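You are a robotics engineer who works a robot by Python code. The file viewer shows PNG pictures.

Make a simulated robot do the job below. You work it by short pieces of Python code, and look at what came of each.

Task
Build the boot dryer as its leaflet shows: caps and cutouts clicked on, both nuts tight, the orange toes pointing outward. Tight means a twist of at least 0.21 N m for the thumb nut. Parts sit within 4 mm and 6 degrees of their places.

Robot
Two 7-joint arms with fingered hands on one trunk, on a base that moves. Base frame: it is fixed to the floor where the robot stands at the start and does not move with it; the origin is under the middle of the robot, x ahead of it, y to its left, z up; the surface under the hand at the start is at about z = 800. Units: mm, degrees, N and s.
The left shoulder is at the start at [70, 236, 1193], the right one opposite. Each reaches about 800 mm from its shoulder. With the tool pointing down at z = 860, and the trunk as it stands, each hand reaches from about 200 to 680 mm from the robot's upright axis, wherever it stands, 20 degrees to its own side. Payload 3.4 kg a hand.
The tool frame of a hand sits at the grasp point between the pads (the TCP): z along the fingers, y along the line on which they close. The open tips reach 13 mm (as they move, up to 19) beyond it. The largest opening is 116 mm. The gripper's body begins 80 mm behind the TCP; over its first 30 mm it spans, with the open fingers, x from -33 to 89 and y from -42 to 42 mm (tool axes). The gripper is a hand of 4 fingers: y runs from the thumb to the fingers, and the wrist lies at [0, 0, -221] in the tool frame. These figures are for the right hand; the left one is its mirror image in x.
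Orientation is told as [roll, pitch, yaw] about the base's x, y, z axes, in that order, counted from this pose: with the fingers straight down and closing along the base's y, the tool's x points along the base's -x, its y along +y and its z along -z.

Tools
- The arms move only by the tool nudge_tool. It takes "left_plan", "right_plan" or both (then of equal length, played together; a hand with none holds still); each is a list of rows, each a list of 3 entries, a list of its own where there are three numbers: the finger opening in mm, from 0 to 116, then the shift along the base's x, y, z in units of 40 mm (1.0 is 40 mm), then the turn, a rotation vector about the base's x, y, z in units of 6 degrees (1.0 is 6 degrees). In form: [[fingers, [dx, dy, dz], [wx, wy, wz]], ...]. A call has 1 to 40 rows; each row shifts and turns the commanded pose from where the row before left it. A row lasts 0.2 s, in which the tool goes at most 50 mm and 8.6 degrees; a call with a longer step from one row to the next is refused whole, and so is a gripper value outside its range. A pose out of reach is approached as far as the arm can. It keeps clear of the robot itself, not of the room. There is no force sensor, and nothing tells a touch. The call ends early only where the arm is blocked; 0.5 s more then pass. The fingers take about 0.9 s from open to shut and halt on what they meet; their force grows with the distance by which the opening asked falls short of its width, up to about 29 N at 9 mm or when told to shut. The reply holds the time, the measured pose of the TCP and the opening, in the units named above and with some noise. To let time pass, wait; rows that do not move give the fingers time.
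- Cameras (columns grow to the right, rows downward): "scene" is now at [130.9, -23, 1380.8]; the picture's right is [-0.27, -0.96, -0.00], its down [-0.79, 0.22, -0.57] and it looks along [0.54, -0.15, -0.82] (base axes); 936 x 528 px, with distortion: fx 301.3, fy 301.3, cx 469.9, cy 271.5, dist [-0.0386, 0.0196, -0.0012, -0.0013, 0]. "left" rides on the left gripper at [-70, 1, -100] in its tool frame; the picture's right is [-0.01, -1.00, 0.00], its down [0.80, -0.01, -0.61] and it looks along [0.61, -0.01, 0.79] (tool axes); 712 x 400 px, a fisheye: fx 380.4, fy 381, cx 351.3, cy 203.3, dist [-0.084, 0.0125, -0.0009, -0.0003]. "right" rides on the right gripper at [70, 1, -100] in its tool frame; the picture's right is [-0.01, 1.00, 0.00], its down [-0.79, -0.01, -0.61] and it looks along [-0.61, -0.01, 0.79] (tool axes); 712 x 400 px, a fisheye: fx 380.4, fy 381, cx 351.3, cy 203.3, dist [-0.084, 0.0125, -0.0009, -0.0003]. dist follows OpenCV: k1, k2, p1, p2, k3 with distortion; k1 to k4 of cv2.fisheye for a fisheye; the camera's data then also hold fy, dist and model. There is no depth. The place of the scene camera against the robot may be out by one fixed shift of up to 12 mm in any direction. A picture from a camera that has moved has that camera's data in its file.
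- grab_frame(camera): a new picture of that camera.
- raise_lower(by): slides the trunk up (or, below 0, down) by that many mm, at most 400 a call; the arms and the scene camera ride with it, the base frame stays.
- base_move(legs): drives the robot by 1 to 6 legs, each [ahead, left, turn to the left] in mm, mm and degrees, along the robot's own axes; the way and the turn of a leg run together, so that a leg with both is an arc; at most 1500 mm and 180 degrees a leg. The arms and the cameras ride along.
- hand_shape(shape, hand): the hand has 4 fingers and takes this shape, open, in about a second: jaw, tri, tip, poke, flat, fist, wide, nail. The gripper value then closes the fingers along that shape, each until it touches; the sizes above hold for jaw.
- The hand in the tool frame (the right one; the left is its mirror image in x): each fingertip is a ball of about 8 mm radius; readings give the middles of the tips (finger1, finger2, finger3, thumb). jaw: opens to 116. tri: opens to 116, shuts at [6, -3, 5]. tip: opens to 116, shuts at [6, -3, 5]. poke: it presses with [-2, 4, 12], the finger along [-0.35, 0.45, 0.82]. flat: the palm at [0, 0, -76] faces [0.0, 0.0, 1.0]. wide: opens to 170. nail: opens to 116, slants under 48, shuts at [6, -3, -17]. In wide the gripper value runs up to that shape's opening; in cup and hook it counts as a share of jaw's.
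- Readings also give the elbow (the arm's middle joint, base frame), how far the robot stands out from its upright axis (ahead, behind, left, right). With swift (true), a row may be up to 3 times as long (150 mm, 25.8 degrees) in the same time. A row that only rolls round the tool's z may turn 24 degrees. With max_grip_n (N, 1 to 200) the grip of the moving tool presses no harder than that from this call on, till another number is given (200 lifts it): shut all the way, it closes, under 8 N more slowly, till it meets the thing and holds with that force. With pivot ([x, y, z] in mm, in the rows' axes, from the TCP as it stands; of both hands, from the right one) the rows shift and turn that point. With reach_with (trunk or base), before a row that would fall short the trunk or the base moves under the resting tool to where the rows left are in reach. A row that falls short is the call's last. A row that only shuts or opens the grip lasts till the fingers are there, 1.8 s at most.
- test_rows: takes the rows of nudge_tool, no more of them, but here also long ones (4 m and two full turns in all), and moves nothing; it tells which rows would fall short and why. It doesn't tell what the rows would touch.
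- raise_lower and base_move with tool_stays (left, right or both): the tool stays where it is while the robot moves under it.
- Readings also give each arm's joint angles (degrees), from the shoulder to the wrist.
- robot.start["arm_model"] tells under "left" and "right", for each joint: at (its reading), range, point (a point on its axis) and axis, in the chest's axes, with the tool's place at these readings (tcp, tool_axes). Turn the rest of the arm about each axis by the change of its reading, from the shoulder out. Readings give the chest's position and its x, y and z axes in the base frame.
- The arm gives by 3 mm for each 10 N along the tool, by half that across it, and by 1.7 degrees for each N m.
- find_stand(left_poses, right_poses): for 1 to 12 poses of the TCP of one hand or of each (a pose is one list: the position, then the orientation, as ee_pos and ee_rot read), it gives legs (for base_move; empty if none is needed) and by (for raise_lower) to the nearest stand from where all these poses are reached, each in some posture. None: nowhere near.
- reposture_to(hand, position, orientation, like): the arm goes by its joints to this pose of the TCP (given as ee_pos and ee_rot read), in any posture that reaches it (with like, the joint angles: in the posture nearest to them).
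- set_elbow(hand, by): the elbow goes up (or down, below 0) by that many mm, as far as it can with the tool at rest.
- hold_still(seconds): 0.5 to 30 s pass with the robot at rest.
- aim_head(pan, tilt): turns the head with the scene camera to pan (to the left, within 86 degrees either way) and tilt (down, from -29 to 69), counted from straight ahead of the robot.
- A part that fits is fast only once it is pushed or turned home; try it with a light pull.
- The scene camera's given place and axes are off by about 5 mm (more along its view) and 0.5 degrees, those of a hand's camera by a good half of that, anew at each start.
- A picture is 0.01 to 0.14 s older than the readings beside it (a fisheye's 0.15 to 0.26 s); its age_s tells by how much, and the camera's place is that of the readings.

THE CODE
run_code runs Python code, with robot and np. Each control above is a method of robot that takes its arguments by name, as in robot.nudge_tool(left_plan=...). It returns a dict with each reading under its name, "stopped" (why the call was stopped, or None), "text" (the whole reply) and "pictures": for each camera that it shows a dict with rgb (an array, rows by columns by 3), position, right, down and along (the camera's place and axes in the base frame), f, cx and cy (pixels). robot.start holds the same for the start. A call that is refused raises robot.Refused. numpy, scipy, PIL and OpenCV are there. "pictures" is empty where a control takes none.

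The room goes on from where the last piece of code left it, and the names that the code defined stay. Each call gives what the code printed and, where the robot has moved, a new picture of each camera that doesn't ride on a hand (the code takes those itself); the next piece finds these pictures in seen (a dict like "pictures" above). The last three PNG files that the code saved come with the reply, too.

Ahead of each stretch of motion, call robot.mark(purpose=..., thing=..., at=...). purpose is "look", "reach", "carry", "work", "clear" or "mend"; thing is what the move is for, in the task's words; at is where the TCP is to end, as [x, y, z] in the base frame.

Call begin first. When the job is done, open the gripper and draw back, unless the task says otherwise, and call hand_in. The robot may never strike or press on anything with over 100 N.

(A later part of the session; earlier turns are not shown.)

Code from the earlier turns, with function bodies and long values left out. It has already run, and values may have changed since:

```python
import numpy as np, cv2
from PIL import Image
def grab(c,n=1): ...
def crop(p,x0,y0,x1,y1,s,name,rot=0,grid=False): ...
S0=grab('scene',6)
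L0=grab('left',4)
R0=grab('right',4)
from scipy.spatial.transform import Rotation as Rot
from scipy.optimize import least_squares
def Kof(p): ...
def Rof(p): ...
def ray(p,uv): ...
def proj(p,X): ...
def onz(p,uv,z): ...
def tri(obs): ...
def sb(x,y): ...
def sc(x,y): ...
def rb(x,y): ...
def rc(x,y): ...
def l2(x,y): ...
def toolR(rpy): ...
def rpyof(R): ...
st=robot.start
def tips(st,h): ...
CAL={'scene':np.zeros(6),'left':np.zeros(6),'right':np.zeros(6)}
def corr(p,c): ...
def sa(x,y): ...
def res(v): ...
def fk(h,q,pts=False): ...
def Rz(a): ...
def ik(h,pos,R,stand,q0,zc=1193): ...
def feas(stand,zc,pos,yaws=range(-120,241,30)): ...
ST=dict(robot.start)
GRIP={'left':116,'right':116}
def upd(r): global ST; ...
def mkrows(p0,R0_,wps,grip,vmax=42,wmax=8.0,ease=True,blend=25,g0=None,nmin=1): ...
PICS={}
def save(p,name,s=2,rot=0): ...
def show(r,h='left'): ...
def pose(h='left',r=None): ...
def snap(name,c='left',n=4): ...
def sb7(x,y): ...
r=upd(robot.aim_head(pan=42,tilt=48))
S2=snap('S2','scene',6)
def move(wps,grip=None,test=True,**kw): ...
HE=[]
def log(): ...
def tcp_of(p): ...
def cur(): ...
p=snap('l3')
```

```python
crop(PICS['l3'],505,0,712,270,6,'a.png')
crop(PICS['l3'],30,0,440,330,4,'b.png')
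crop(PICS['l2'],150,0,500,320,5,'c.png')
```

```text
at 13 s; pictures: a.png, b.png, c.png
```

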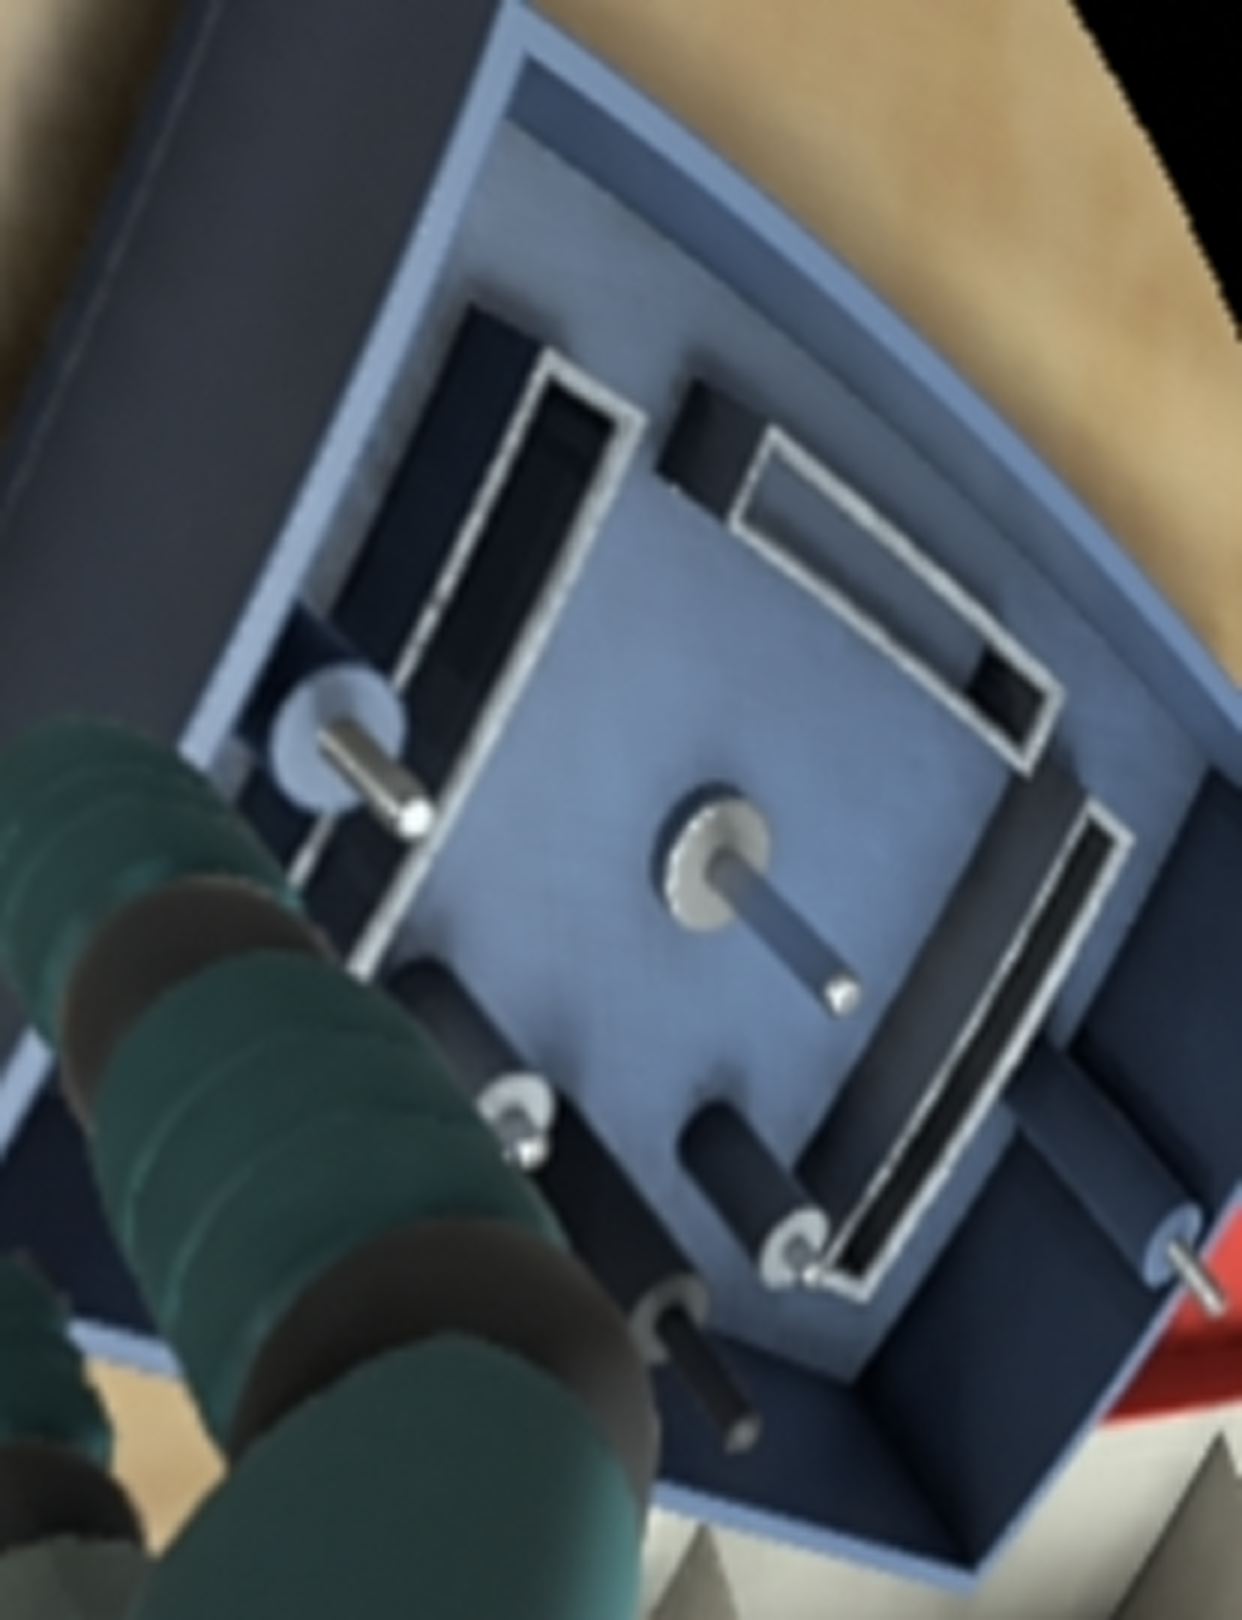

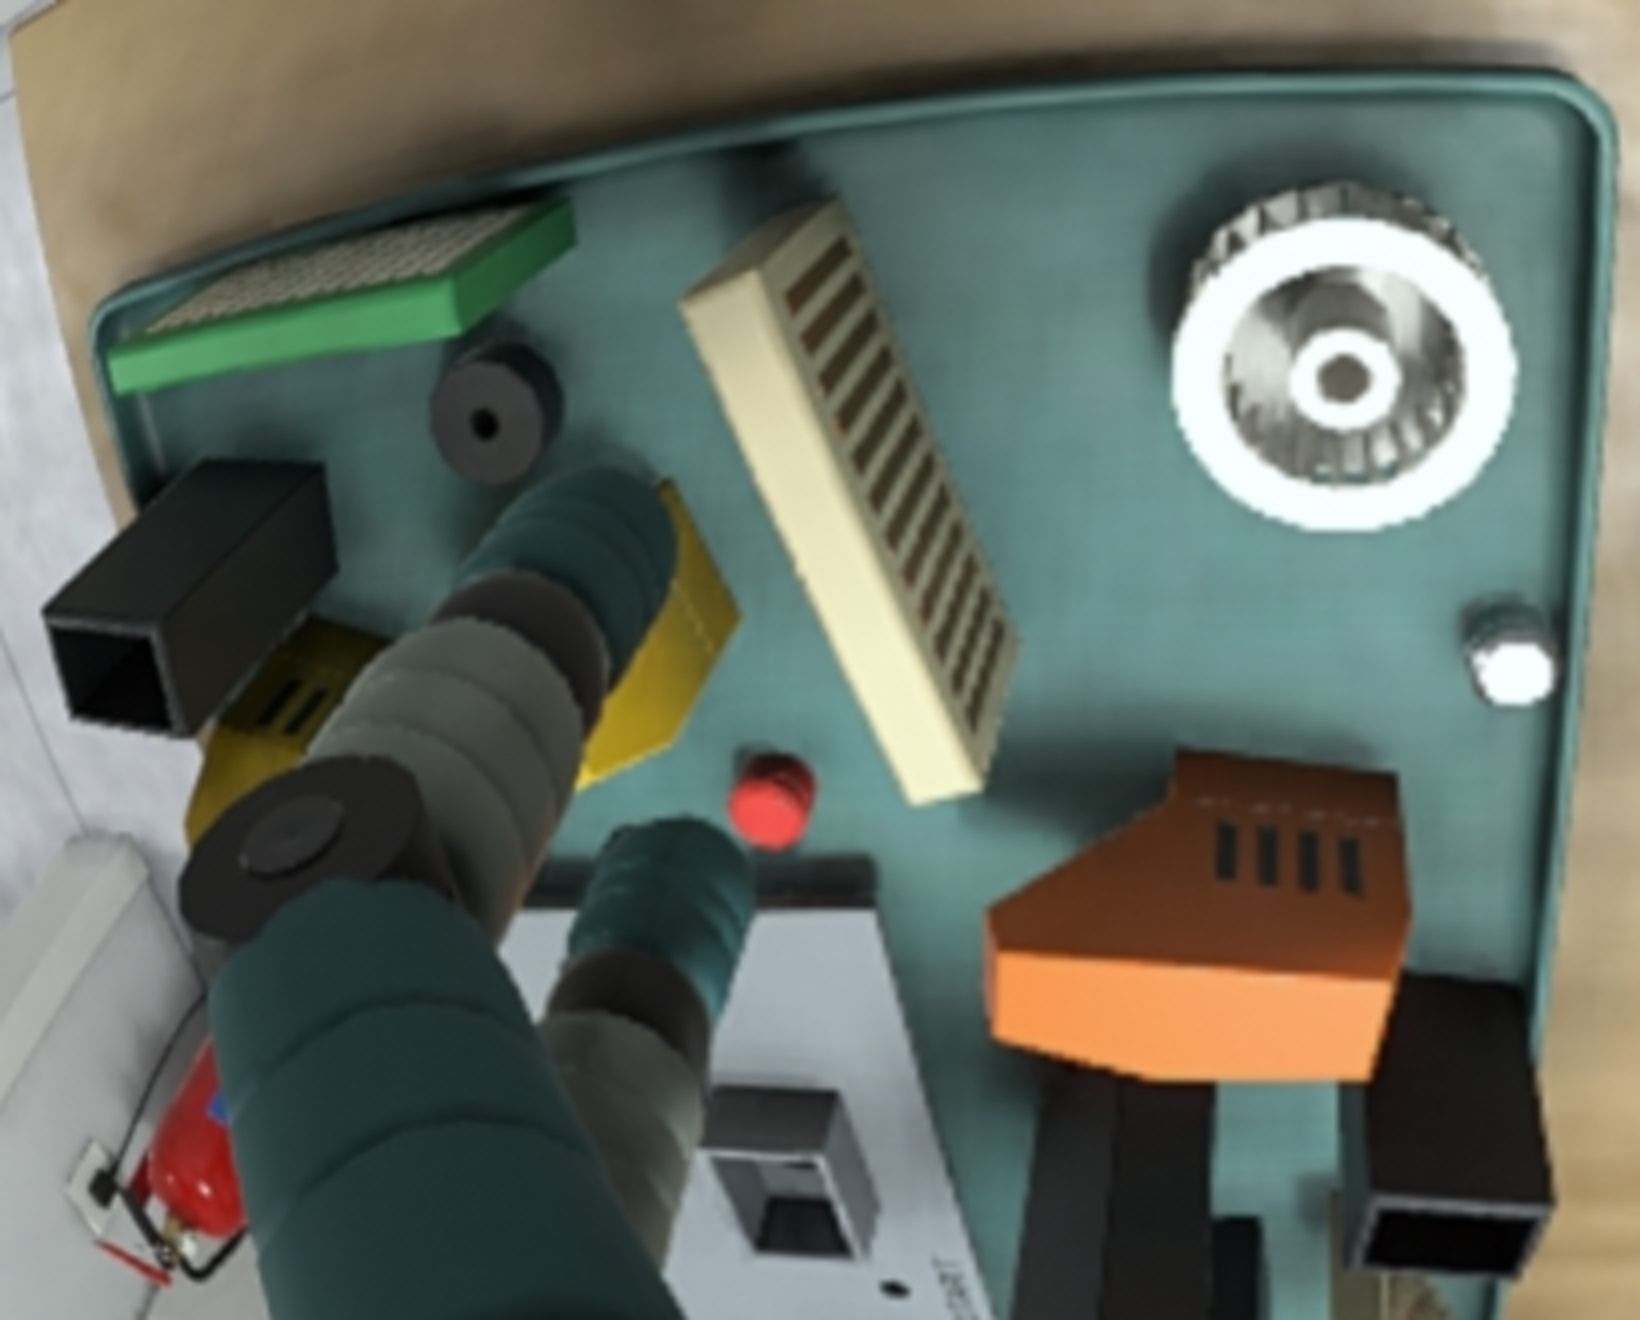

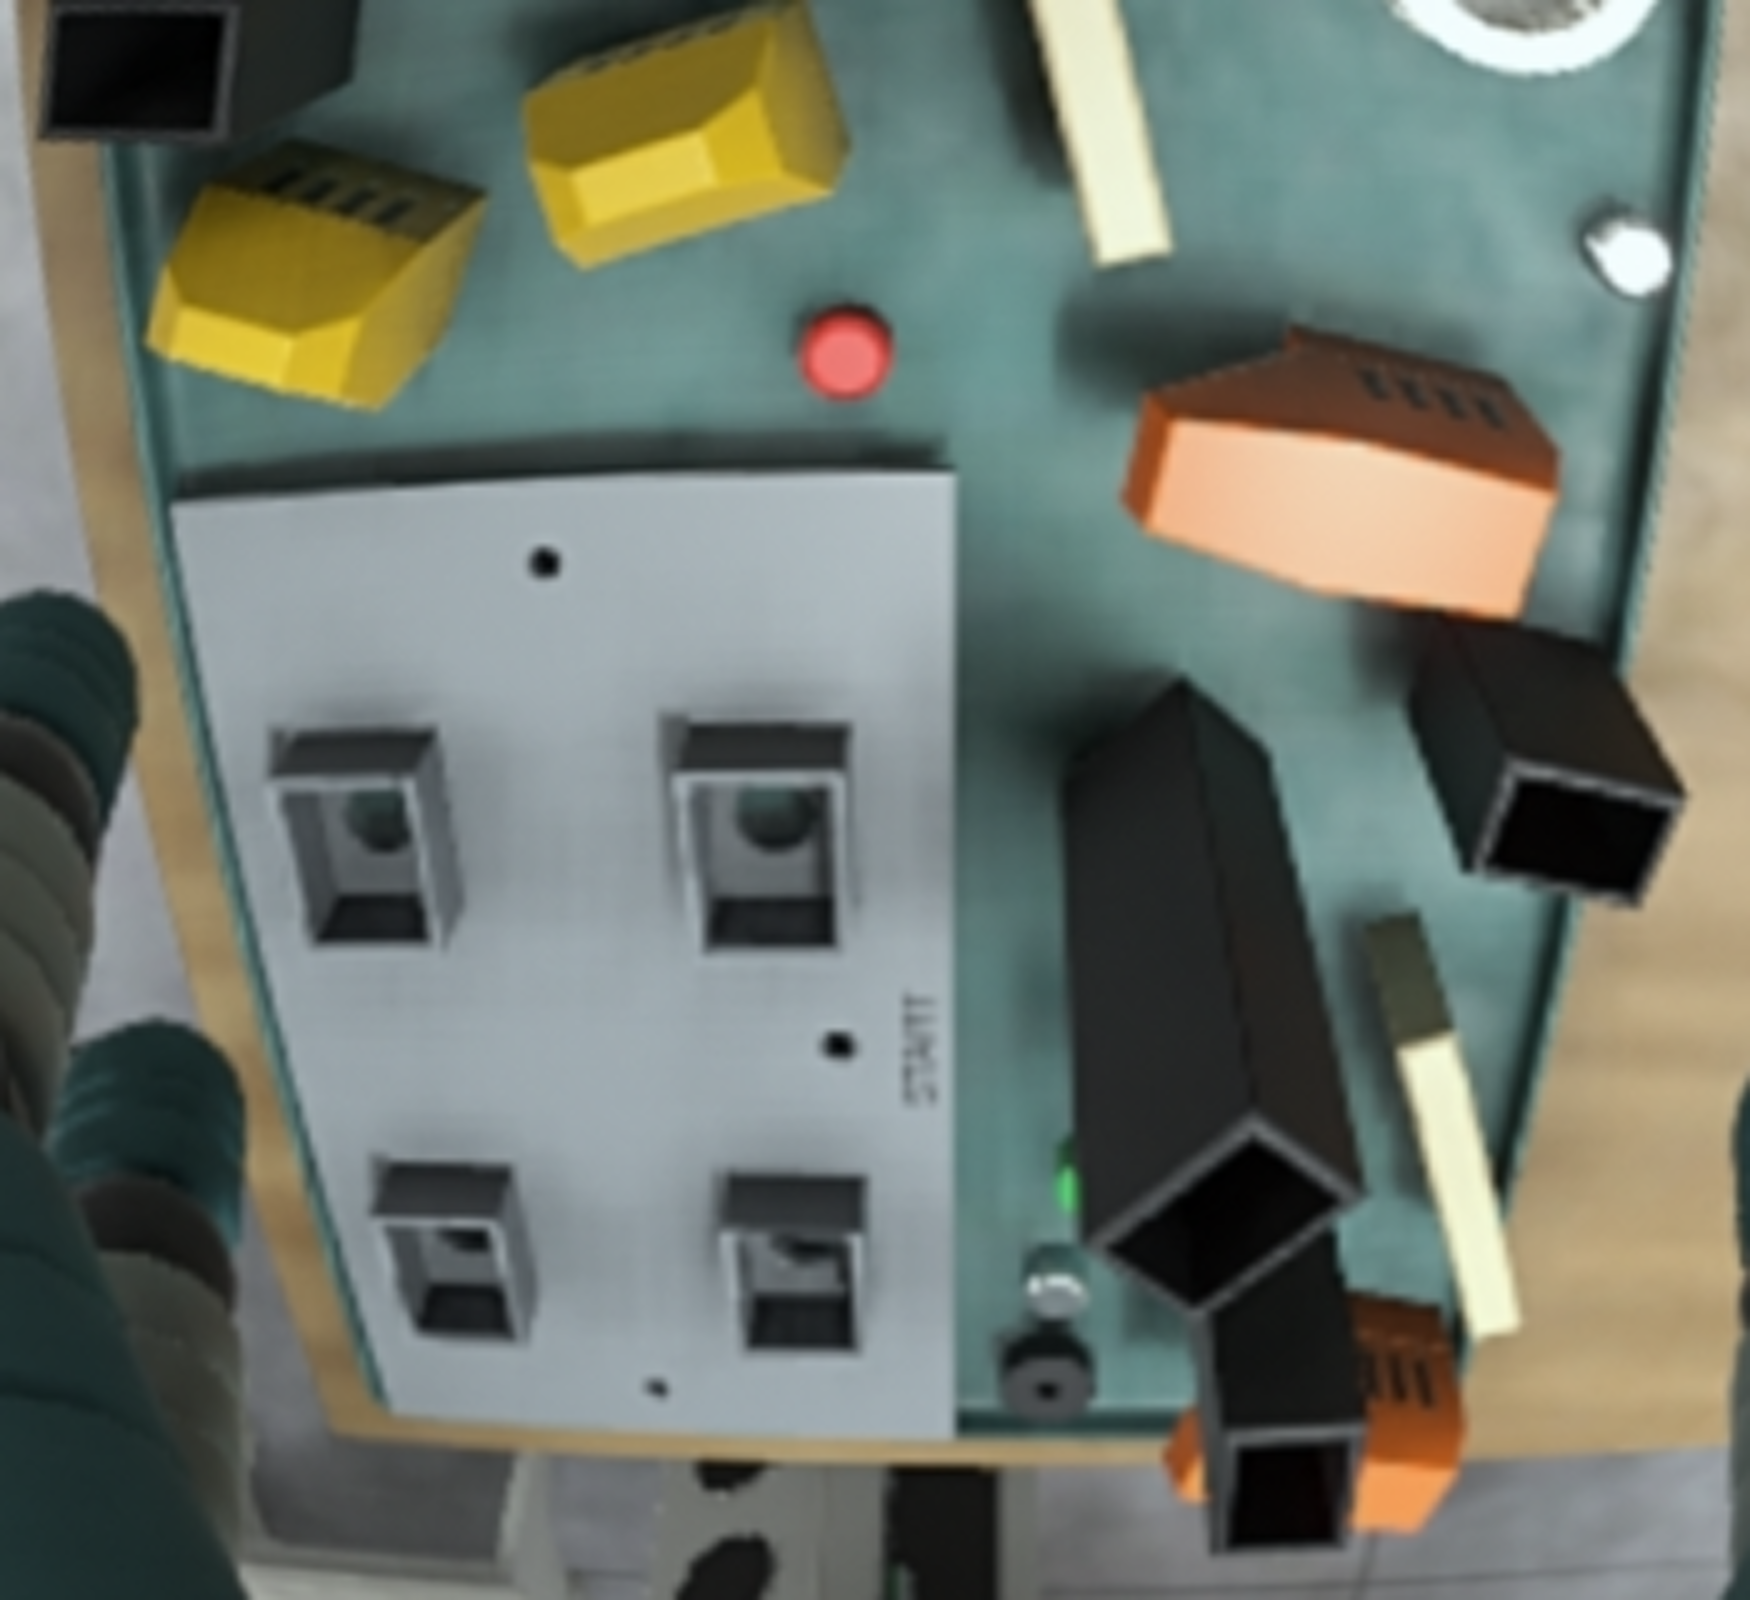

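```python
from scipy.sparse import lil_matrix
PICS.update({'S0':S0,'L0':L0,'R0':R0})
OBS={}
def add(pic,x0,y0,s,d,flip=False):
    for n,(x,y) in d.items():
        uv=(x0-x/s-.5,y0-y/s-.5) if flip else (x0+x/s-.5,y0+y/s-.5)
        OBS.setdefault(n,{})[pic]=np.array(uv)
add('l3',505,0,6,dict(shaft=(841,996),shaftb=(717,863),studL=(417,818),studLb=(339,738),pegL=(528,1152),pegR=(816,1274),pegRb=(796,1248),stem=(742,1437),stemb=(668,1320),studR=(1219,1308),studRb=(1173,1246),
  fLB=(771,425),fLF=(728,523),fRB=(1065,692),fRF=(1028,777),hLLB=(547,347),hLRB=(645,416),hRLB=(1091,796),hRRB=(1136,838),hRRF=(866,1302),bFR=(975,1595),bBLi=(527,52),bFRi=(973,1570)))
add('l2',505,0,8,dict(shaft=(1128,582),shaftb=(987,493),studL=(729,180),studLb=(646,146),pegL=(840,686),pegLb=(816,669),pegR=(1131,926),pegRb=(1109,908),stem=(1088,993),stemb=(993,907),studR=(1568,1027),studRb=(1510,978),
  fLB=(1003,24),fLF=(968,118),fRB=(1326,365),fRF=(1297,445),hRLB=(1366,486),hRRB=(1419,548),hRRF=(1186,1038),hRLF=(1131,988),hLLF=(522,527),hLRF=(622,593),bFR=(1338,1397),bFL=(269,652),bFLi=(316,634),bFRi=(1338,1363),bFLb=(68,485)))
add('l3',30,0,4,dict(wheel=(1346,378),nut2=(484,424),red=(768,810),cut2=(1514,672),h2a=(913,805),h2b=(981,791),h2c=(679,303),h2d=(757,268),lidFR=(876,908),lidbtn=(895,1288),s1a=(1365,1192),s1b=(1554,1199),s1c=(1520,1277),s1d=(1347,1268),
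  s2a=(42,610),s2b=(162,620),s2c=(190,739),s2d=(68,719),o2a=(997,953),o2b=(995,1037),o2c=(1394,982),o2d=(1370,1080),o2e=(1178,749),fia=(108,352),fib=(114,395),fic=(452,278),fid=(459,335)))
add('l2',150,0,5,dict(red=(845,357),cut2=(1637,261),h2a=(1097,268),h2b=(1173,252),lidFR=(955,473),lidFL=(171,507),lidNR=(955,1438),lidNL=(390,1412),lidbtn=(839,1045),lidh2=(544,563),lidh1=(656,1387),nut1=(1046,1390),cut1=(1057,1295),
  s1a=(1508,759),s1b=(1688,794),s1c=(1643,908),s1d=(1470,870),s2c=(227,139),s2d=(39,139),s2b=(238,3),o2a=(1176,419),o2b=(1146,527),o2c=(1554,494),o2d=(1519,617),o2e=(1290,325),t2a=(1253,1115),t2b=(1366,1194),t2c=(1195,1316),t2d=(1087,1243),t1a=(1226,1430),t1b=(1362,1425),t1c=(1350,1554),t1d=(1211,1555),
  h1a=(1397,1048),h1b=(1451,1032),h1c=(1521,1329),h1d=(1473,1339)))
add('L0',0,0,2,dict(nut1=(824,213),lidh1=(590,177.5),green=(885,70.5),cut1=(843,144),lidNR=(762,241),lidNL=(418,196),t1c=(1128,133),t1d=(1058,111),t1b=(1156,22),h1c=(1103,184),h1d=(1078,185)))
add('R0',660,310,5,dict(nut1=(591,1483),lidh1=(255,1324),green=(725,1218),cut1=(640,1355),cut2=(1349,452),wheel=(1290,229),s1c=(1222,700),s1d=(1066,650),s1a=(1124,563),s1b=(1272,603),h1c=(1090,1346),h1d=(1033,1357),h1a=(997,915),h1b=(1056,909),o2d=(1155,500),o2c=(1200,422),o2a=(958,356),o2b=(915,418),h2c=(997,84),h2d=(1039,79),h2a=(955,309),h2b=(999,306),lidNR=(485,1515),fic=(893,58)),flip=True)
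add('R0',380,320,7,dict(studL=(453,250),studLb=(449,320),bFL=(163,570),bBL=(527,65),bFLb=(172,797),pegRb=(1177,875),pegLb=(757,712),shaft=(1040,595),stemb=(965,795),hLLB=(681,352),hLRB=(770,383),fLB=(885,393),fLF=(860,436)),flip=True)
add('S1',330,160,7,dict(nut1=(868,1240),lidh1=(467,1282),lidh2=(482,587),lidbtn=(662,879),green=(887,1003),cut1=(863,1130),cut2=(1085,397),wheel=(977,247),red=(665,491),lidFL=(238,567),lidFR=(727,523),lidNR=(778,1313),lidNL=(150,1380),t2a=(866,347),t2b=(941,388),t2c=(857,462),t2d=(780,420),t1a=(897,541),t1b=(997,534),t1c=(1022,645),t1d=(918,654),h1c=(1258,939),h1d=(1215,957),fia=(357,172),fic=(592,161),studL=(1315,103),bBL=(1287,7),bFL=(1230,287)))
add('S2',280,190,6,dict(nut1=(681,1184),lidh2=(301,661),lidbtn=(474,893),green=(685,971),cut2=(820,424),wheel=(716,312),red=(463,555),lidFR=(518,575),bBL=(948,80),bFL=(922,316),shaft=(1251,215),fLB=(1145,168),fRB=(1342,166),studL=(974,161)))
PTS={}; PC={}
def cp(n):
    p=PICS[n] if isinstance(n,str) else n
    return corr(p,CAL[p['cam']]+(PC.get(n,0) if isinstance(n,str) else 0))
def BA(sp=0.5,sr=0.06,verbose=True,names=None):
    names=[n for n,o in OBS.items() if len(o)>=2 and (names is None or n in names)]
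    pics=sorted({k for n in names for k in OBS[n]}); cams=['scene','left','right']
    X0=np.array([PTS.get(n) if n in PTS else tri([(cp(k),uv) for k,uv in OBS[n].items()])[0] for n in names])
    by={k:([i for i,n in enumerate(names) if k in OBS[n]],np.array([OBS[n][k] for n in names if k in OBS[n]])) for k in pics}
    no=18+6*len(pics)
    def f(v,raw=False):
        X=v[no:].reshape(-1,3); r=[]
        for j,k in enumerate(pics):
            c=cams.index(PICS[k]['cam']); q=corr(PICS[k],v[6*c:6*c+6]+v[18+6*j:24+6*j])
            r.append(((proj(q,X[by[k][0]])-by[k][1])/(0.5 if c!=1 else 0.35)).ravel())
        if raw: return r
        r.append((v[:6]-[-2.5,9.5,-7,0,0,0])/[4,4,4,.5,.5,.5]); r.append(v[6:18]/np.tile([2,2,2,.3,.3,.3],2)); r.append(v[18:no]/np.tile([sp]*3+[sr]*3,len(pics)))
        return np.concatenate(r)
    v0=np.r_[CAL['scene'],CAL['left'],CAL['right'],np.concatenate([PC.get(k,np.zeros(6)) for k in pics]),X0.ravel()]
    s=least_squares(f,v0,loss='soft_l1',f_scale=2,max_nfev=30)
    v=s.x
    for c in range(3): CAL[cams[c]]=v[6*c:6*c+6].copy()
    for j,k in enumerate(pics): PC[k]=v[18+6*j:24+6*j].copy()
    for n,x in zip(names,v[no:].reshape(-1,3)): PTS[n]=x
    if verbose:
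        print('cost',round(s.cost,1),CAL)
        for k,r in zip(pics,f(v,True)):
            e=np.linalg.norm(r.reshape(-1,2),axis=1)
            print(k,PC[k],'rms',np.sqrt((e**2).mean()).round(2),[(names[by[k][0][i]],e[i].round(1)) for i in np.where(e>3)[0]])
BA(0.05,0.01); BA(1.0,0.1)
for n,x in PTS.items(): print(n,x,end=' | ')
```

```text
cost 170.2 {'scene': array([-3.02,  9.26, -8.96, -0.44,  0.09,  0.81]), 'left': array([ 3.58,  0.21,  0.08,  0.08, -0.23, -0.27]), 'right': array([ 1.47, -0.83, -1.67, -0.04,  0.35,  0.13])}
L0 [-0.05 -0.01  0.01  0.   -0.01 -0.  ] rms 1.04 []
R0 [ 0. -0. -0. -0.  0.  0.] rms 1.27 [('s1a', np.float64(3.5))]
S1 [-0.01 -0.02 -0.    0.01 -0.    0.  ] rms 1.07 []
S2 [ 0.01  0.02 -0.   -0.01  0.   -0.  ] rms 1.06 []
l2 [-0.05 -0.07 -0.01  0.02 -0.01 -0.  ] rms 1.31 [('t1b', np.float64(3.6)), ('t1d', np.float64(3.3))]
l3 [ 0.87  0.1  -0.   -0.02  0.07  0.  ] rms 0.94 []
cost 66.3 {'scene': array([-3.32,  9.75, -9.38, -0.37,  0.13,  0.52]), 'left': array([ 1.92, -0.89,  0.53, -0.03,  0.13, -0.37]), 'right': array([ 1.29,  0.68, -0.27, -0.02,  0.36, -0.28])}
L0 [-0.27 -0.18  0.1  -0.02  0.08  0.08] rms 0.82 []
R0 [ 0.31  0.17 -0.07 -0.    0.04 -0.03] rms 0.92 []
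S1 [-0.01 -0.25 -0.11  0.01  0.    0.01] rms 0.85 []
S2 [-0.04  0.26 -0.03 -0.03  0.    0.01] rms 0.53 []
l2 [-0.23 -0.35  0.24  0.05 -0.05 -0.02] rms 0.92 []
l3 [ 1.04  0.31 -0.21 -0.03 -0.01 -0.1 ] rms 0.66 []
shaft [ 638.1  -417.91  854.35] | shaftb [ 638.26 -418.16  816.46] | studL [ 695.33 -307.21  887.65] | studLb [ 695.28 -307.05  869.44] | pegL [ 618.04 -359.55  851.82] | pegR [ 580.1  -434.75  851.22] | pegRb [ 579.62 -435.3   843.96] | stem [ 587.51 -390.71  886.47] | stemb [ 586.89 -391.85  859.43] | studR [ 581.59 -528.97  887.24] | studRb [ 580.74 -530.68  868.95] | fLB [ 717.14 -405.13  831.03] | fLF [ 702.36 -397.07  831.58] | fRB [ 673.09 -490.89  830.93] | fRF [ 658.29 -482.74  832.  ] | hLLB [ 727.51 -361.02  831.51] | hLRB [ 718.21 -379.25  831.6 ] | hRLB [ 653.23 -505.38  831.53] | hRRB [ 643.84 -524.6   831.69] | hRRF [ 548.83 -476.41  831.61] | bFR [ 497.91 -508.83  869.6 ] | bFRi [ 504.34 -506.14  868.14] | pegLb [ 617.51 -360.45  844.21] | bFL [ 628.78 -251.95  870.25] | bFLb [ 629.25 -252.57  804.1 ] | wheel [ 714.96 -184.15  832.8 ] | red [639.91 -45.74 817.01] | cut2 [ 643.32 -205.4   816.78] | h2a [661.62 -97.04 856.58] | h2b [ 662.62 -110.36  856.93] | h2c [760.21 -89.51 856.74] | h2d [ 761.65 -103.58  856.34] | lidFR [613.68 -63.53 822.8 ] | lidbtn [476.39 -12.97 823.92] | s1a [ 563.34 -161.59  873.82] | s1b [ 551.84 -198.81  873.8 ] | s1c [ 526.22 -189.89  874.63] | s1d [ 539.28 -153.54  874.79] | s2b [744.79  36.02 872.9 ] | s2c [720.7   42.35 876.25] | s2d [734.04  78.99 876.57] | o2a [ 634.99 -106.43  867.82] | o2b [614.64 -98.99 867.66] | o2c [ 612.65 -174.25  865.04] | o2d [ 588.36 -166.23  865.81] | o2e [ 631.01 -134.73  806.38] | fia [797.11  36.95 856.32] | fic [777.93 -50.3  855.81] | lidFL [641.44 103.39 824.43] | lidNR [329.7  -15.94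 823.3 ] | lidNL [357.56 152.5  823.55] | lidh2 [609.33  23.47 823.85] | lidh1 [362.27  65.23 823.62] | nut1 [344.95 -44.81 821.79] | cut1 [379.56 -52.   818.14] | t2a [ 552.45 -103.85  954.06] | t2b [ 531.76 -121.23  953.  ] | t2c [509.5  -91.09 954.63] | t2d [530.19 -74.99 955.21] | t1a [478.64 -94.32 954.99] | t1b [ 475.45 -120.01  955.38] | t1c [ 436.79 -116.08  955.67] | t1d [439.44 -89.36 955.09] | h1a [ 482.4  -140.67  856.27] | h1b [ 484.62 -153.2   855.63] | h1c [ 387.43 -171.24  857.95] | h1d [ 384.41 -158.85  856.13] | green [417.71 -69.13 816.92] | bBL [ 778.31 -329.72  869.75] |
at 13 s; pictures: none, as the robot has not moved
```

```python
BOX=np.array([638.2,-418.3,0,-27.1])
def tobox(X,B=None):
    B=BOX if B is None else B; return (np.array(X)-B[:3])@Rz(B[3])
def frombox(X,B=None):
    B=BOX if B is None else B; return np.array(X)@Rz(B[3]).T+B[:3]
for n in 'shaft studL studR pegLb pegRb stem stemb fLB fLF fRB fRF hLLB hLRB hRLB hRRB hRRF bFR bFRi bFL bBL'.split(): print(n,tobox(PTS[n]),end=' | ')
print(ST['left_fingertips'])
p=cp('l3'); E=onz(p,[(30+1171/4-.5,378/4-.5),(30+1519/4-.5,378/4-.5),(30+1345/4-.5,532/4-.5),(30+1345/4-.5,214/4-.5)],832.8); print(E,np.linalg.norm(E[0]-E[1]),np.linalg.norm(E[2]-E[3]))
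robot.mark(purpose='reach',thing='fan wheel',at=[715,-184,827])
move([((715,-184.3,862),(0,0,-12))],grip=62)
print(ST['left_fingertips'])
p=snap('l4'); save(p,'a.png')
```

```text
shaft [ -0.26   0.31 854.35] | studL [  0.25 124.92 887.65] | studR [   0.02 -124.31  887.24] | pegLb [-44.78  42.08 844.21] | pegRb [-44.41 -41.82 843.96] | stem [-57.69   1.47 886.47] | stemb [-57.73   0.18 859.43] | fLB [ 64.27  47.68 831.03] | fLF [ 47.44  48.13 831.58] | fRB [ 64.13 -48.72 830.93] | fRF [ 47.24 -48.22 832.  ] | hLLB [ 53.41  91.68 831.51] | hLRB [ 53.44  71.21 831.6 ] | hRLB [ 53.05 -70.67 831.53] | hRRB [ 53.45 -92.06 831.69] | hRRF [-53.08 -92.45 831.61] | bFR [ -83.65 -144.5   869.6 ] | bFRi [ -79.15 -139.18  868.14] | bFL [-84.17 143.8  870.25] | bBL [ 84.38 142.68 869.75] | [[-19.0, 57.6, 4.7], [18.9, 58.5, 5.5], [18.5, -57.9, 5.8], [-18.8, -57.9, 5.0]]
[[ 720.48 -156.28  832.8 ]
 [ 710.28 -212.08  832.8 ]
 [ 686.98 -179.02  832.8 ]
 [ 742.91 -189.02  832.8 ]] 56.72747193290906 56.81354048214884
t 14.1 stop None |pos [716.8, -187.0, 864.0] rot [0.0, 0.0, -11.9] w 61.9 
  q [68.5, 77.4, -83.5, 63.1, -87.6, 74.8, -47.8] elb [521.5, 37.8, 1164.2] chest [2.8, -1.1, 1192.9]
  rows 4 cam-based tcp [ 715.2  -187.34  863.1 ] [ -0.01  -0.03 -11.79] err [ 0.2  -3.04  1.1 ]
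[[-20.0, 39.4, 4.1], [19.5, 39.2, 5.4], [18.2, -38.6, 4.7], [-18.9, -39.1, 5.0]]
at 14 s; pictures: scene, a.png
```

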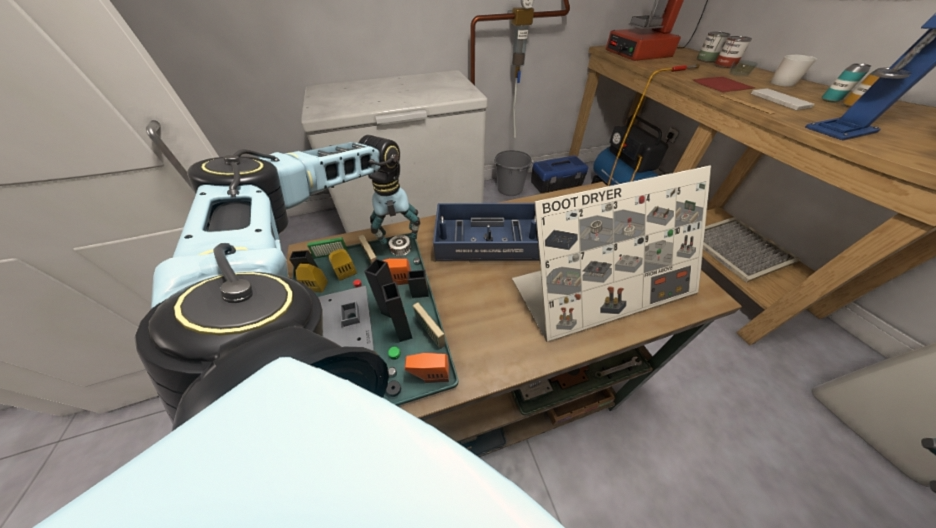

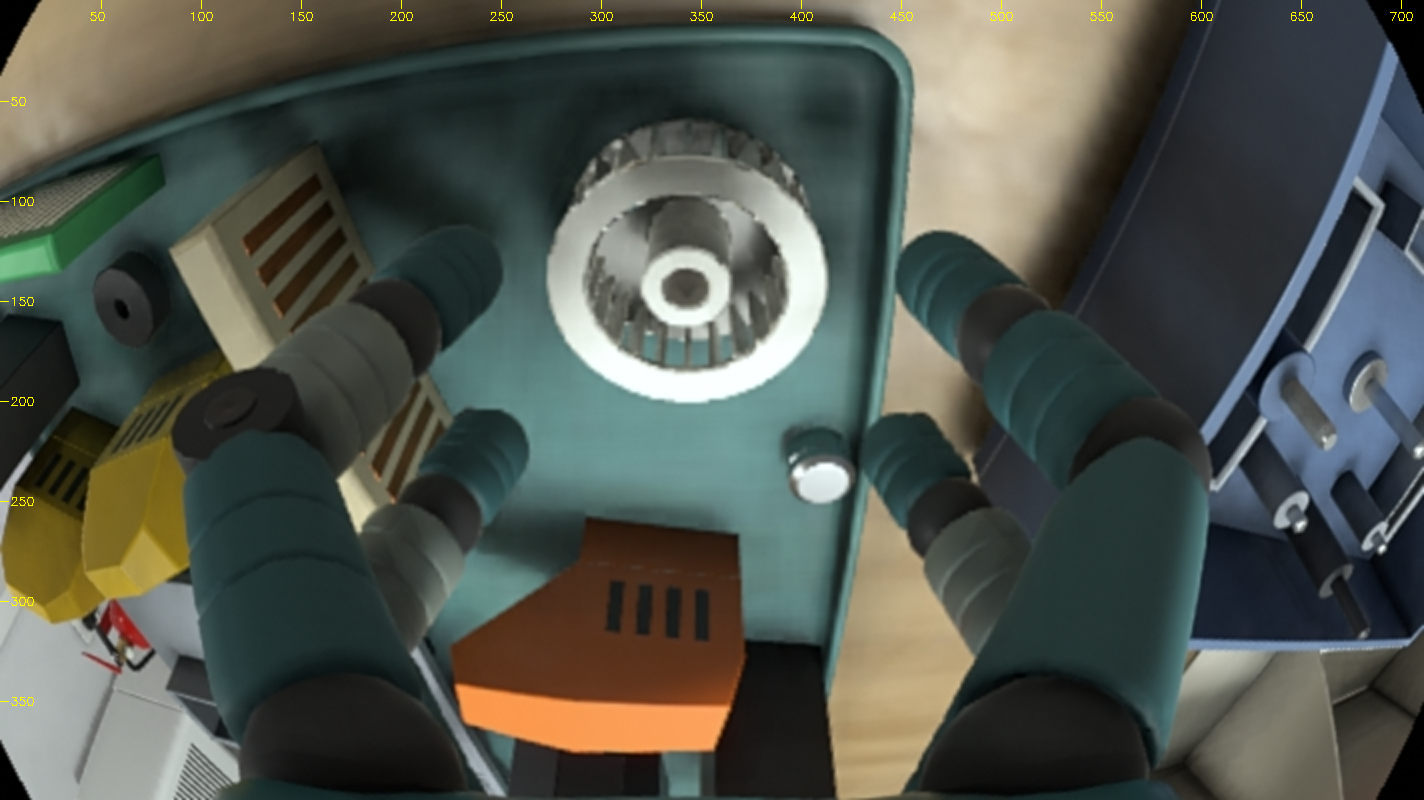

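```python
from scipy.ndimage import map_coordinates, gaussian_filter
def circ(c,r,a0=0,a1=360,n=None,R=None):
    n=n or int(max(16,min(80,r*3))*abs(a1-a0)/360)+2
    a=np.radians(np.linspace(a0,a1,n)); P=np.c_[r*np.cos(a),r*np.sin(a),0*a]
    return (P if R is None else P@R.T)+c
def seg(a,b,n=None,trim=0.06):
    a=np.array(a,float);b=np.array(b,float); n=n or 16
    t=np.linspace(trim,1-trim,n)[:,None]; return a+(b-a)*t
def findedges(p,curves,search,mask=None,thr=4):
    if '_f' not in p: p['_f']=[gaussian_filter(p['rgb'][...,c].astype(np.float32),0.5) for c in range(3)]
    out=[];ts=np.arange(-search-1,search+1.01,.25); Hh,W=p['rgb'].shape[:2]
    for ci,cv in enumerate(curves):
        X,pol=cv if isinstance(cv,tuple) else (cv,0)
        U=proj(p,X); T=np.gradient(U,axis=0); T/=np.linalg.norm(T,axis=1,keepdims=True)+1e-9; N=np.c_[-T[:,1],T[:,0]]
        for i,(u,n,t) in enumerate(zip(U,N,T)):
            if not(4<u[0]<W-5 and 4<u[1]<Hh-5): continue
            if mask is not None and mask[int(u[1]),int(u[0])]: continue
            prof=0
            for o in (-1,0,1):
                q=u+o*t+ts[:,None]*n
                prof=prof+np.array([map_coordinates(ch,[q[:,1],q[:,0]],order=1,mode='nearest') for ch in p['_f']])/3
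            g=(prof[:,4:]-prof[:,:-4]); tt=ts[2:-2]
            m=np.sqrt((g**2).mean(0))
            if pol: m=np.where(g.mean(0)*pol>0,m,0)
            w=m*np.exp(-.5*(tt/(search*.9))**2)
            pk=[j for j in range(2,len(m)-2) if m[j]>=m[j-1] and m[j]>m[j+1]]
            if not pk: continue
            j=max(pk,key=lambda j:w[j])
            if m[j]<thr: continue
            lo,hi=max(j-4,0),min(j+5,len(m)); ww=np.maximum(m[lo:hi]-.6*m[j],0)
            out.append((ci,i,u+n*(ww@tt[lo:hi]/ww.sum()),n,min(1,m[j]/15)))
    return out
def efit(views,model,x0,sig,searches=(5,3,1.6),name=None,zoom=None,masks=None,verbose=True,extra=None):
    """views: list of pictures; model(x,k)->curves (world) for view k"""
    x=np.array(x0,float); x0=x.copy(); sig=np.array(sig,float)
    if isinstance(views,dict): views=[views]
    def cs(x,k): return [c[0] if isinstance(c,tuple) else c for c in model(x,k)]
    for s_ in searches:
        E=[findedges(p,model(x,k),s_,None if masks is None else masks[k]) for k,p in enumerate(views)]
        A=[(np.array([e[0] for e in Ek],int),np.array([e[1] for e in Ek],int),np.array([e[2] for e in Ek]),np.array([e[3] for e in Ek]),np.array([e[4] for e in Ek])) for Ek in E]
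        def f(z,raw=False):
            x=x0+z*sig; r=[]
            for k,p in enumerate(views):
                if not len(E[k]): continue
                C=cs(x,k); off=np.r_[0,np.cumsum([len(c) for c in C])]; X=np.vstack(C)[off[A[k][0]]+A[k][1]]
                r.append(((proj(p,X)-A[k][2])*A[k][3]).sum(1)*(1 if raw else A[k][4]/0.4))
            if raw: return np.concatenate(r)
            if extra: r.append(np.array(extra(x)))
            return np.concatenate(r+[z])
        s=least_squares(f,(x-x0)/sig,loss='cauchy',f_scale=max(1.,s_/2.0)); x=x0+s.x*sig
    rr=f(s.x,True)
    if verbose: print('fit',x,'n',len(rr),'med|r|',np.median(np.abs(rr)).round(2),'inl',(np.abs(rr)<.7).mean().round(2))
    if name: overlay(views,[cs(x,k) for k in range(len(views))],name,zoom,E)
    return x
def overlay(views,curves,name,zoom=None,E=None,pad=22,size=900,box=None):
    if isinstance(views,dict): views=[views];curves=[curves]
    ims=[]
    for k,p in enumerate(views):
        Us=[proj(p,c[0] if isinstance(c,tuple) else c) for c in curves[k]]; U=np.vstack(Us); Hh,W=p['rgb'].shape[:2]
        x0,y0=np.maximum(U.min(0)-pad,0).astype(int); x1,y1=np.minimum(U.max(0)+pad,[W,Hh]).astype(int)
        if box is not None: x0,y0,x1,y1=box
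        if x1-x0<10 or y1-y0<10: continue
        s=zoom or min(10,size*1.5/len(views)**.5/(x1-x0),size/(y1-y0))
        im=cv2.resize(p['rgb'][y0:y1,x0:x1],None,fx=s,fy=s,interpolation=cv2.INTER_CUBIC)
        im=(255*(im/255.)**0.75).astype(np.uint8)
        for u in Us:
            q=((u-[x0,y0]+.5)*s-.5)
            for a in q: cv2.circle(im,tuple((a*16).astype(int)),20,(255,0,255),-1,cv2.LINE_AA,4)
        cv2.putText(im,f"x0={x0} y0={y0} s={s:.2f}",(3,14),0,.45,(255,255,0),1)
        ims.append(im)
    h=max(i.shape[0] for i in ims); Image.fromarray(np.hstack([np.pad(i,((0,h-i.shape[0]),(0,4),(0,0))) for i in ims])).save(name)
def cps(*ns): return [cp(n) for n in ns]
def wheelm(x,k=0): return [circ(x[:3],x[3]),circ(x[:3],x[4]),circ(x[:3]+[0,0,x[6]],x[5]),circ(x[:3]+[0,0,x[6]],x[7])]
for n in ('l3','l4'):
    x=efit(cps(n),wheelm,[715,-184.3,832.8,28.2,20.3,8.7,0,4.3],[3,3,.01,1,1,1,2,1],searches=(8,4,2),name={'l3':'a.png','l4':'b.png'}[n])
crop(PICS['l4'],0,60,712,380,2.5,'c.png')
```

```text
fit [ 714.72 -183.8   832.8    27.98   19.72    8.94    0.09    4.24] n 189 med|r| 0.14 inl 0.97
fit [ 715.03 -184.86  832.8    27.49   19.66    8.67    0.27    4.48] n 189 med|r| 0.29 inl 0.81
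at 14 s; pictures: a.png, b.png, c.png
```

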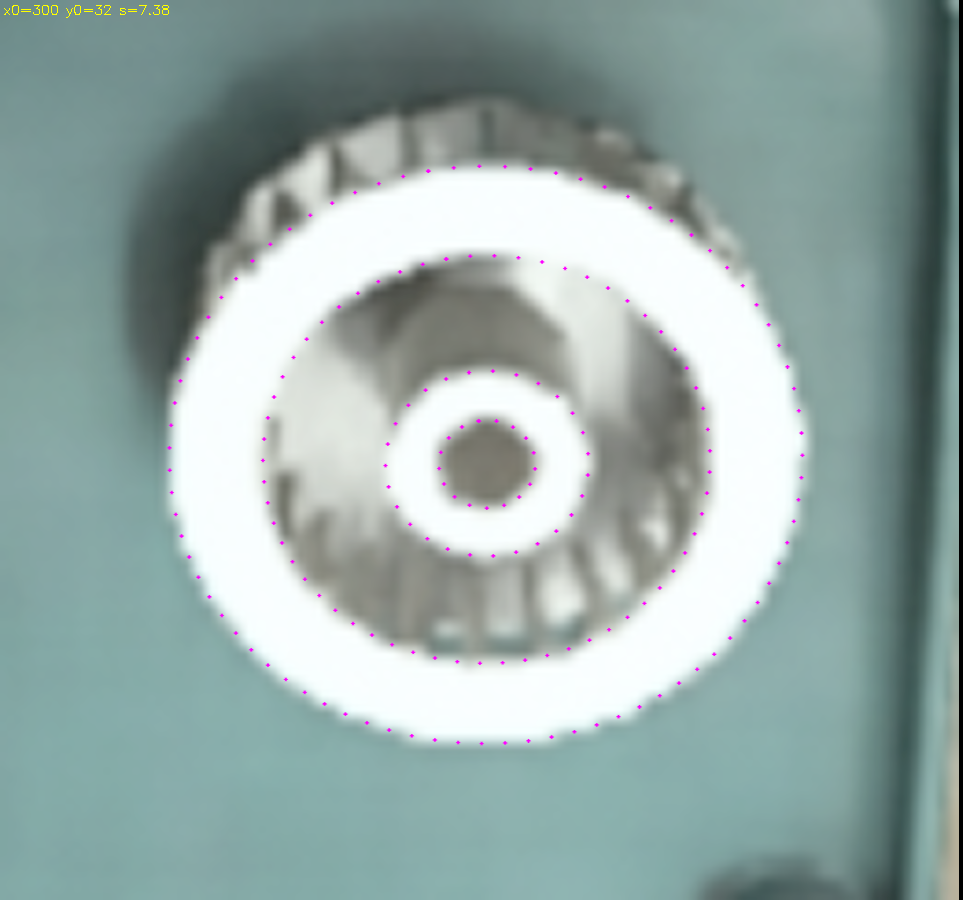

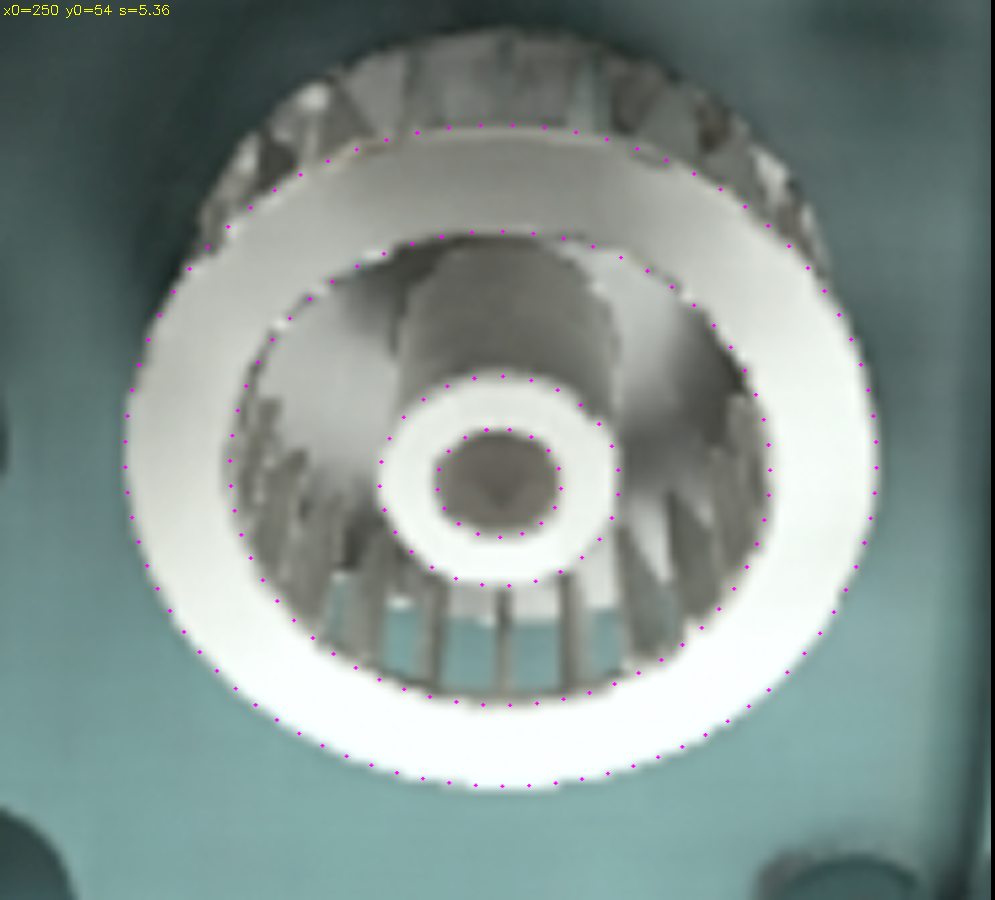

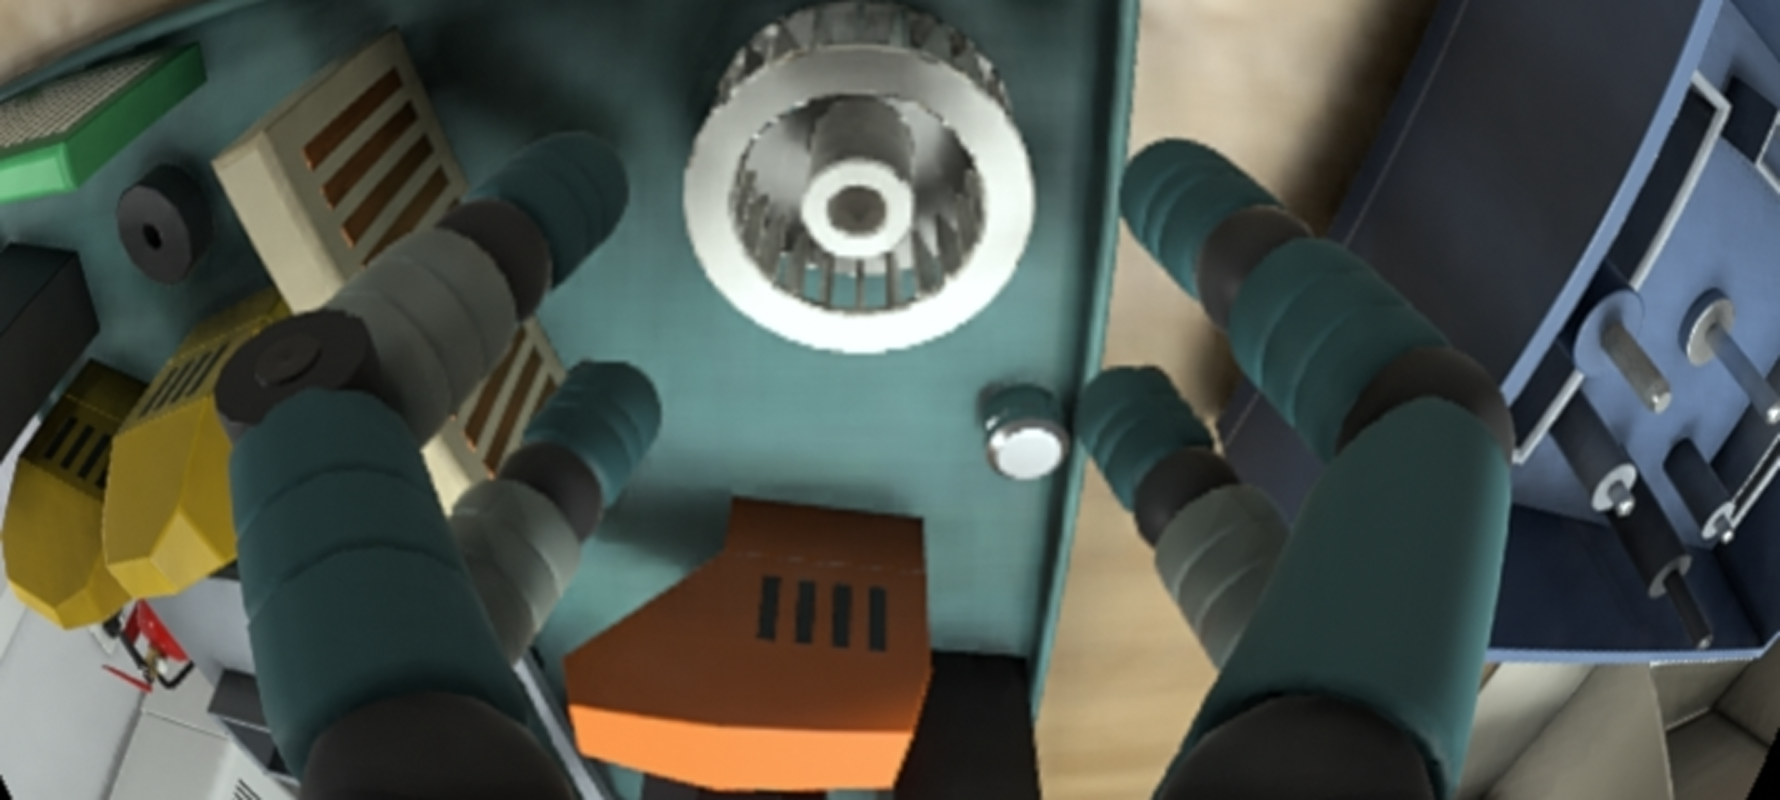

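```python
add('l4',0,60,2.5,dict(nut2=(152,236),h2c=(212,165),h2d=(266,128),cut2=(1026,451),o2e=(734,497),o2a=(570,706),o2c=(922,731),o2d=(893,786),studL=(1660,400),stem=(1705,639),stemb=(1668,577),pegL=(1625,507),pegLb=(1613,488),pegRb=(1718,520),hLLB=(1695,70),hLRB=(1731,105),shaftb=(1711,327),fic=(67,160),fid=(76,193),wheel=(857,209)))
BA(0.8,0.08); print(PTS['wheel'])
def tcp_c(n):
    "corrected TCP pose of a stored picture"
    return tcp_of(corr(PICS[n],PC.get(n,np.zeros(6))))
def toolcam(p):
    "the picture with its camera given in the tool frame"
    q=dict(p); q['position']=np.mean([h[0] for h in HE],0); q['right'],q['down'],q['along']=Rot.from_matrix([h[1] for h in HE]).mean().as_matrix().T
    return corr(q,CAL['left'])
print(tcp_c('l4')[0],tcp_c('l3')[0])
q=toolcam(PICS['l4']); print(q['position'],proj(q,[[-19,31,5],[-19,-31,5],[19,31,5],[19,-31,5]]))
def rel(d,w=(0,0,0),n=None,grip=None,vmax=12,quiet=False,**kw):
    if grip is not None: GRIP['left']=grip
    d=np.array(d,float); w=np.array(w,float); n=n or int(max(1,np.ceil(np.linalg.norm(d)/vmax),np.ceil(np.linalg.norm(w)/8)))
    r=upd(robot.nudge_tool(left_plan=[[float(GRIP['left']),list(d/40/n),list(w/6/n)]]*n,**kw)); log()
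    if not quiet: show(r); p1,R1=cur(); print('  cam tcp',p1,rpyof(R1))
    return r
def rows_(L,**kw):
    "L: list of (grip, d, w, n)"
    R=[]
    for g,d,w,n in L: R+=[[float(g),list(np.array(d,float)/40/n),list(np.array(w,float)/6/n)]]*n; GRIP['left']=g
    for i in range(0,len(R),40): r=upd(robot.nudge_tool(left_plan=R[i:i+40],**kw))
    log(); show(r); p1,R1=cur(); print('  cam tcp',p1,rpyof(R1)); return r
d=PTS['wheel']-tcp_c('l4')[0]; print(d)
rows_([(60,(d[0],d[1],-18),(0,0,0),1),(60,(0,0,-18),(0,0,0),2)])
rel((0,0,0),grip=30,max_grip_n=14); print(ST['left_fingertips'])
p=snap('l5'); save(p,'a.png')
```

```text
cost 132.5 {'scene': array([ -3.53,   9.45, -10.46,  -0.49,   0.15,   0.53]), 'left': array([ 1.68, -1.43,  0.41, -0.14,  0.05, -0.35]), 'right': array([ 1.42,  0.42, -0.49,  0.05,  0.38, -0.28])}
L0 [-0.16  0.12  0.26 -0.03  0.06  0.05] rms 0.84 []
R0 [ 0.22  0.07 -0.08  0.    0.02 -0.02] rms 0.96 []
S1 [-0.1  -0.23 -0.08  0.01 -0.01  0.01] rms 0.88 []
S2 [ 0.06  0.23 -0.04 -0.02  0.01 -0.  ] rms 0.51 []
l2 [-0.19 -0.52  0.47  0.07 -0.   -0.02] rms 1.02 []
l3 [ 1.25 -0.05  0.37 -0.01  0.04 -0.09] rms 2.01 [('fic', np.float64(11.9))]
l4 [-0.4   0.21 -1.29 -0.03 -0.1   0.03] rms 2.15 [('o2c', np.float64(8.4))]
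[ 714.97 -183.66  831.54]
[ 715.86 -186.84  864.3 ] [ 735.05 -178.16  964.41]
[-69.96   0.08 -99.57] [[251.43 128.2 ]
 [449.1  130.86]
 [264.83 221.42]
 [433.11 223.62]]
[ -0.89   3.18 -32.76]
t 15.3 stop None |pos [714.6, -185.7, 826.3] rot [-0.1, 0.0, -11.9] w 60.2 
  q [64.1, 75.1, -84.6, 60.0, -85.7, 69.6, -49.0] elb [516.4, 26.1, 1150.7] chest [2.8, -1.2, 1192.9]
  cam tcp [ 714.95 -185.19  826.97] [ -0.09  -0.09 -11.82]
t 16.3 stop None |pos [714.7, -185.6, 826.2] rot [-0.1, 0.0, -11.9] w 40.5 
  q [64.1, 75.2, -84.6, 60.1, -85.8, 69.5, -49.0] elb [516.4, 26.1, 1150.7] chest [2.3, -1.8, 1193.4]
  cam tcp [ 714.98 -185.18  826.72] [ -0.09  -0.12 -11.83]
[[-19.0, 26.4, 4.6], [19.6, 27.3, 3.8], [18.9, -25.9, 4.4], [-19.6, -27.7, 3.9]]
at 16 s; pictures: scene, a.png
```

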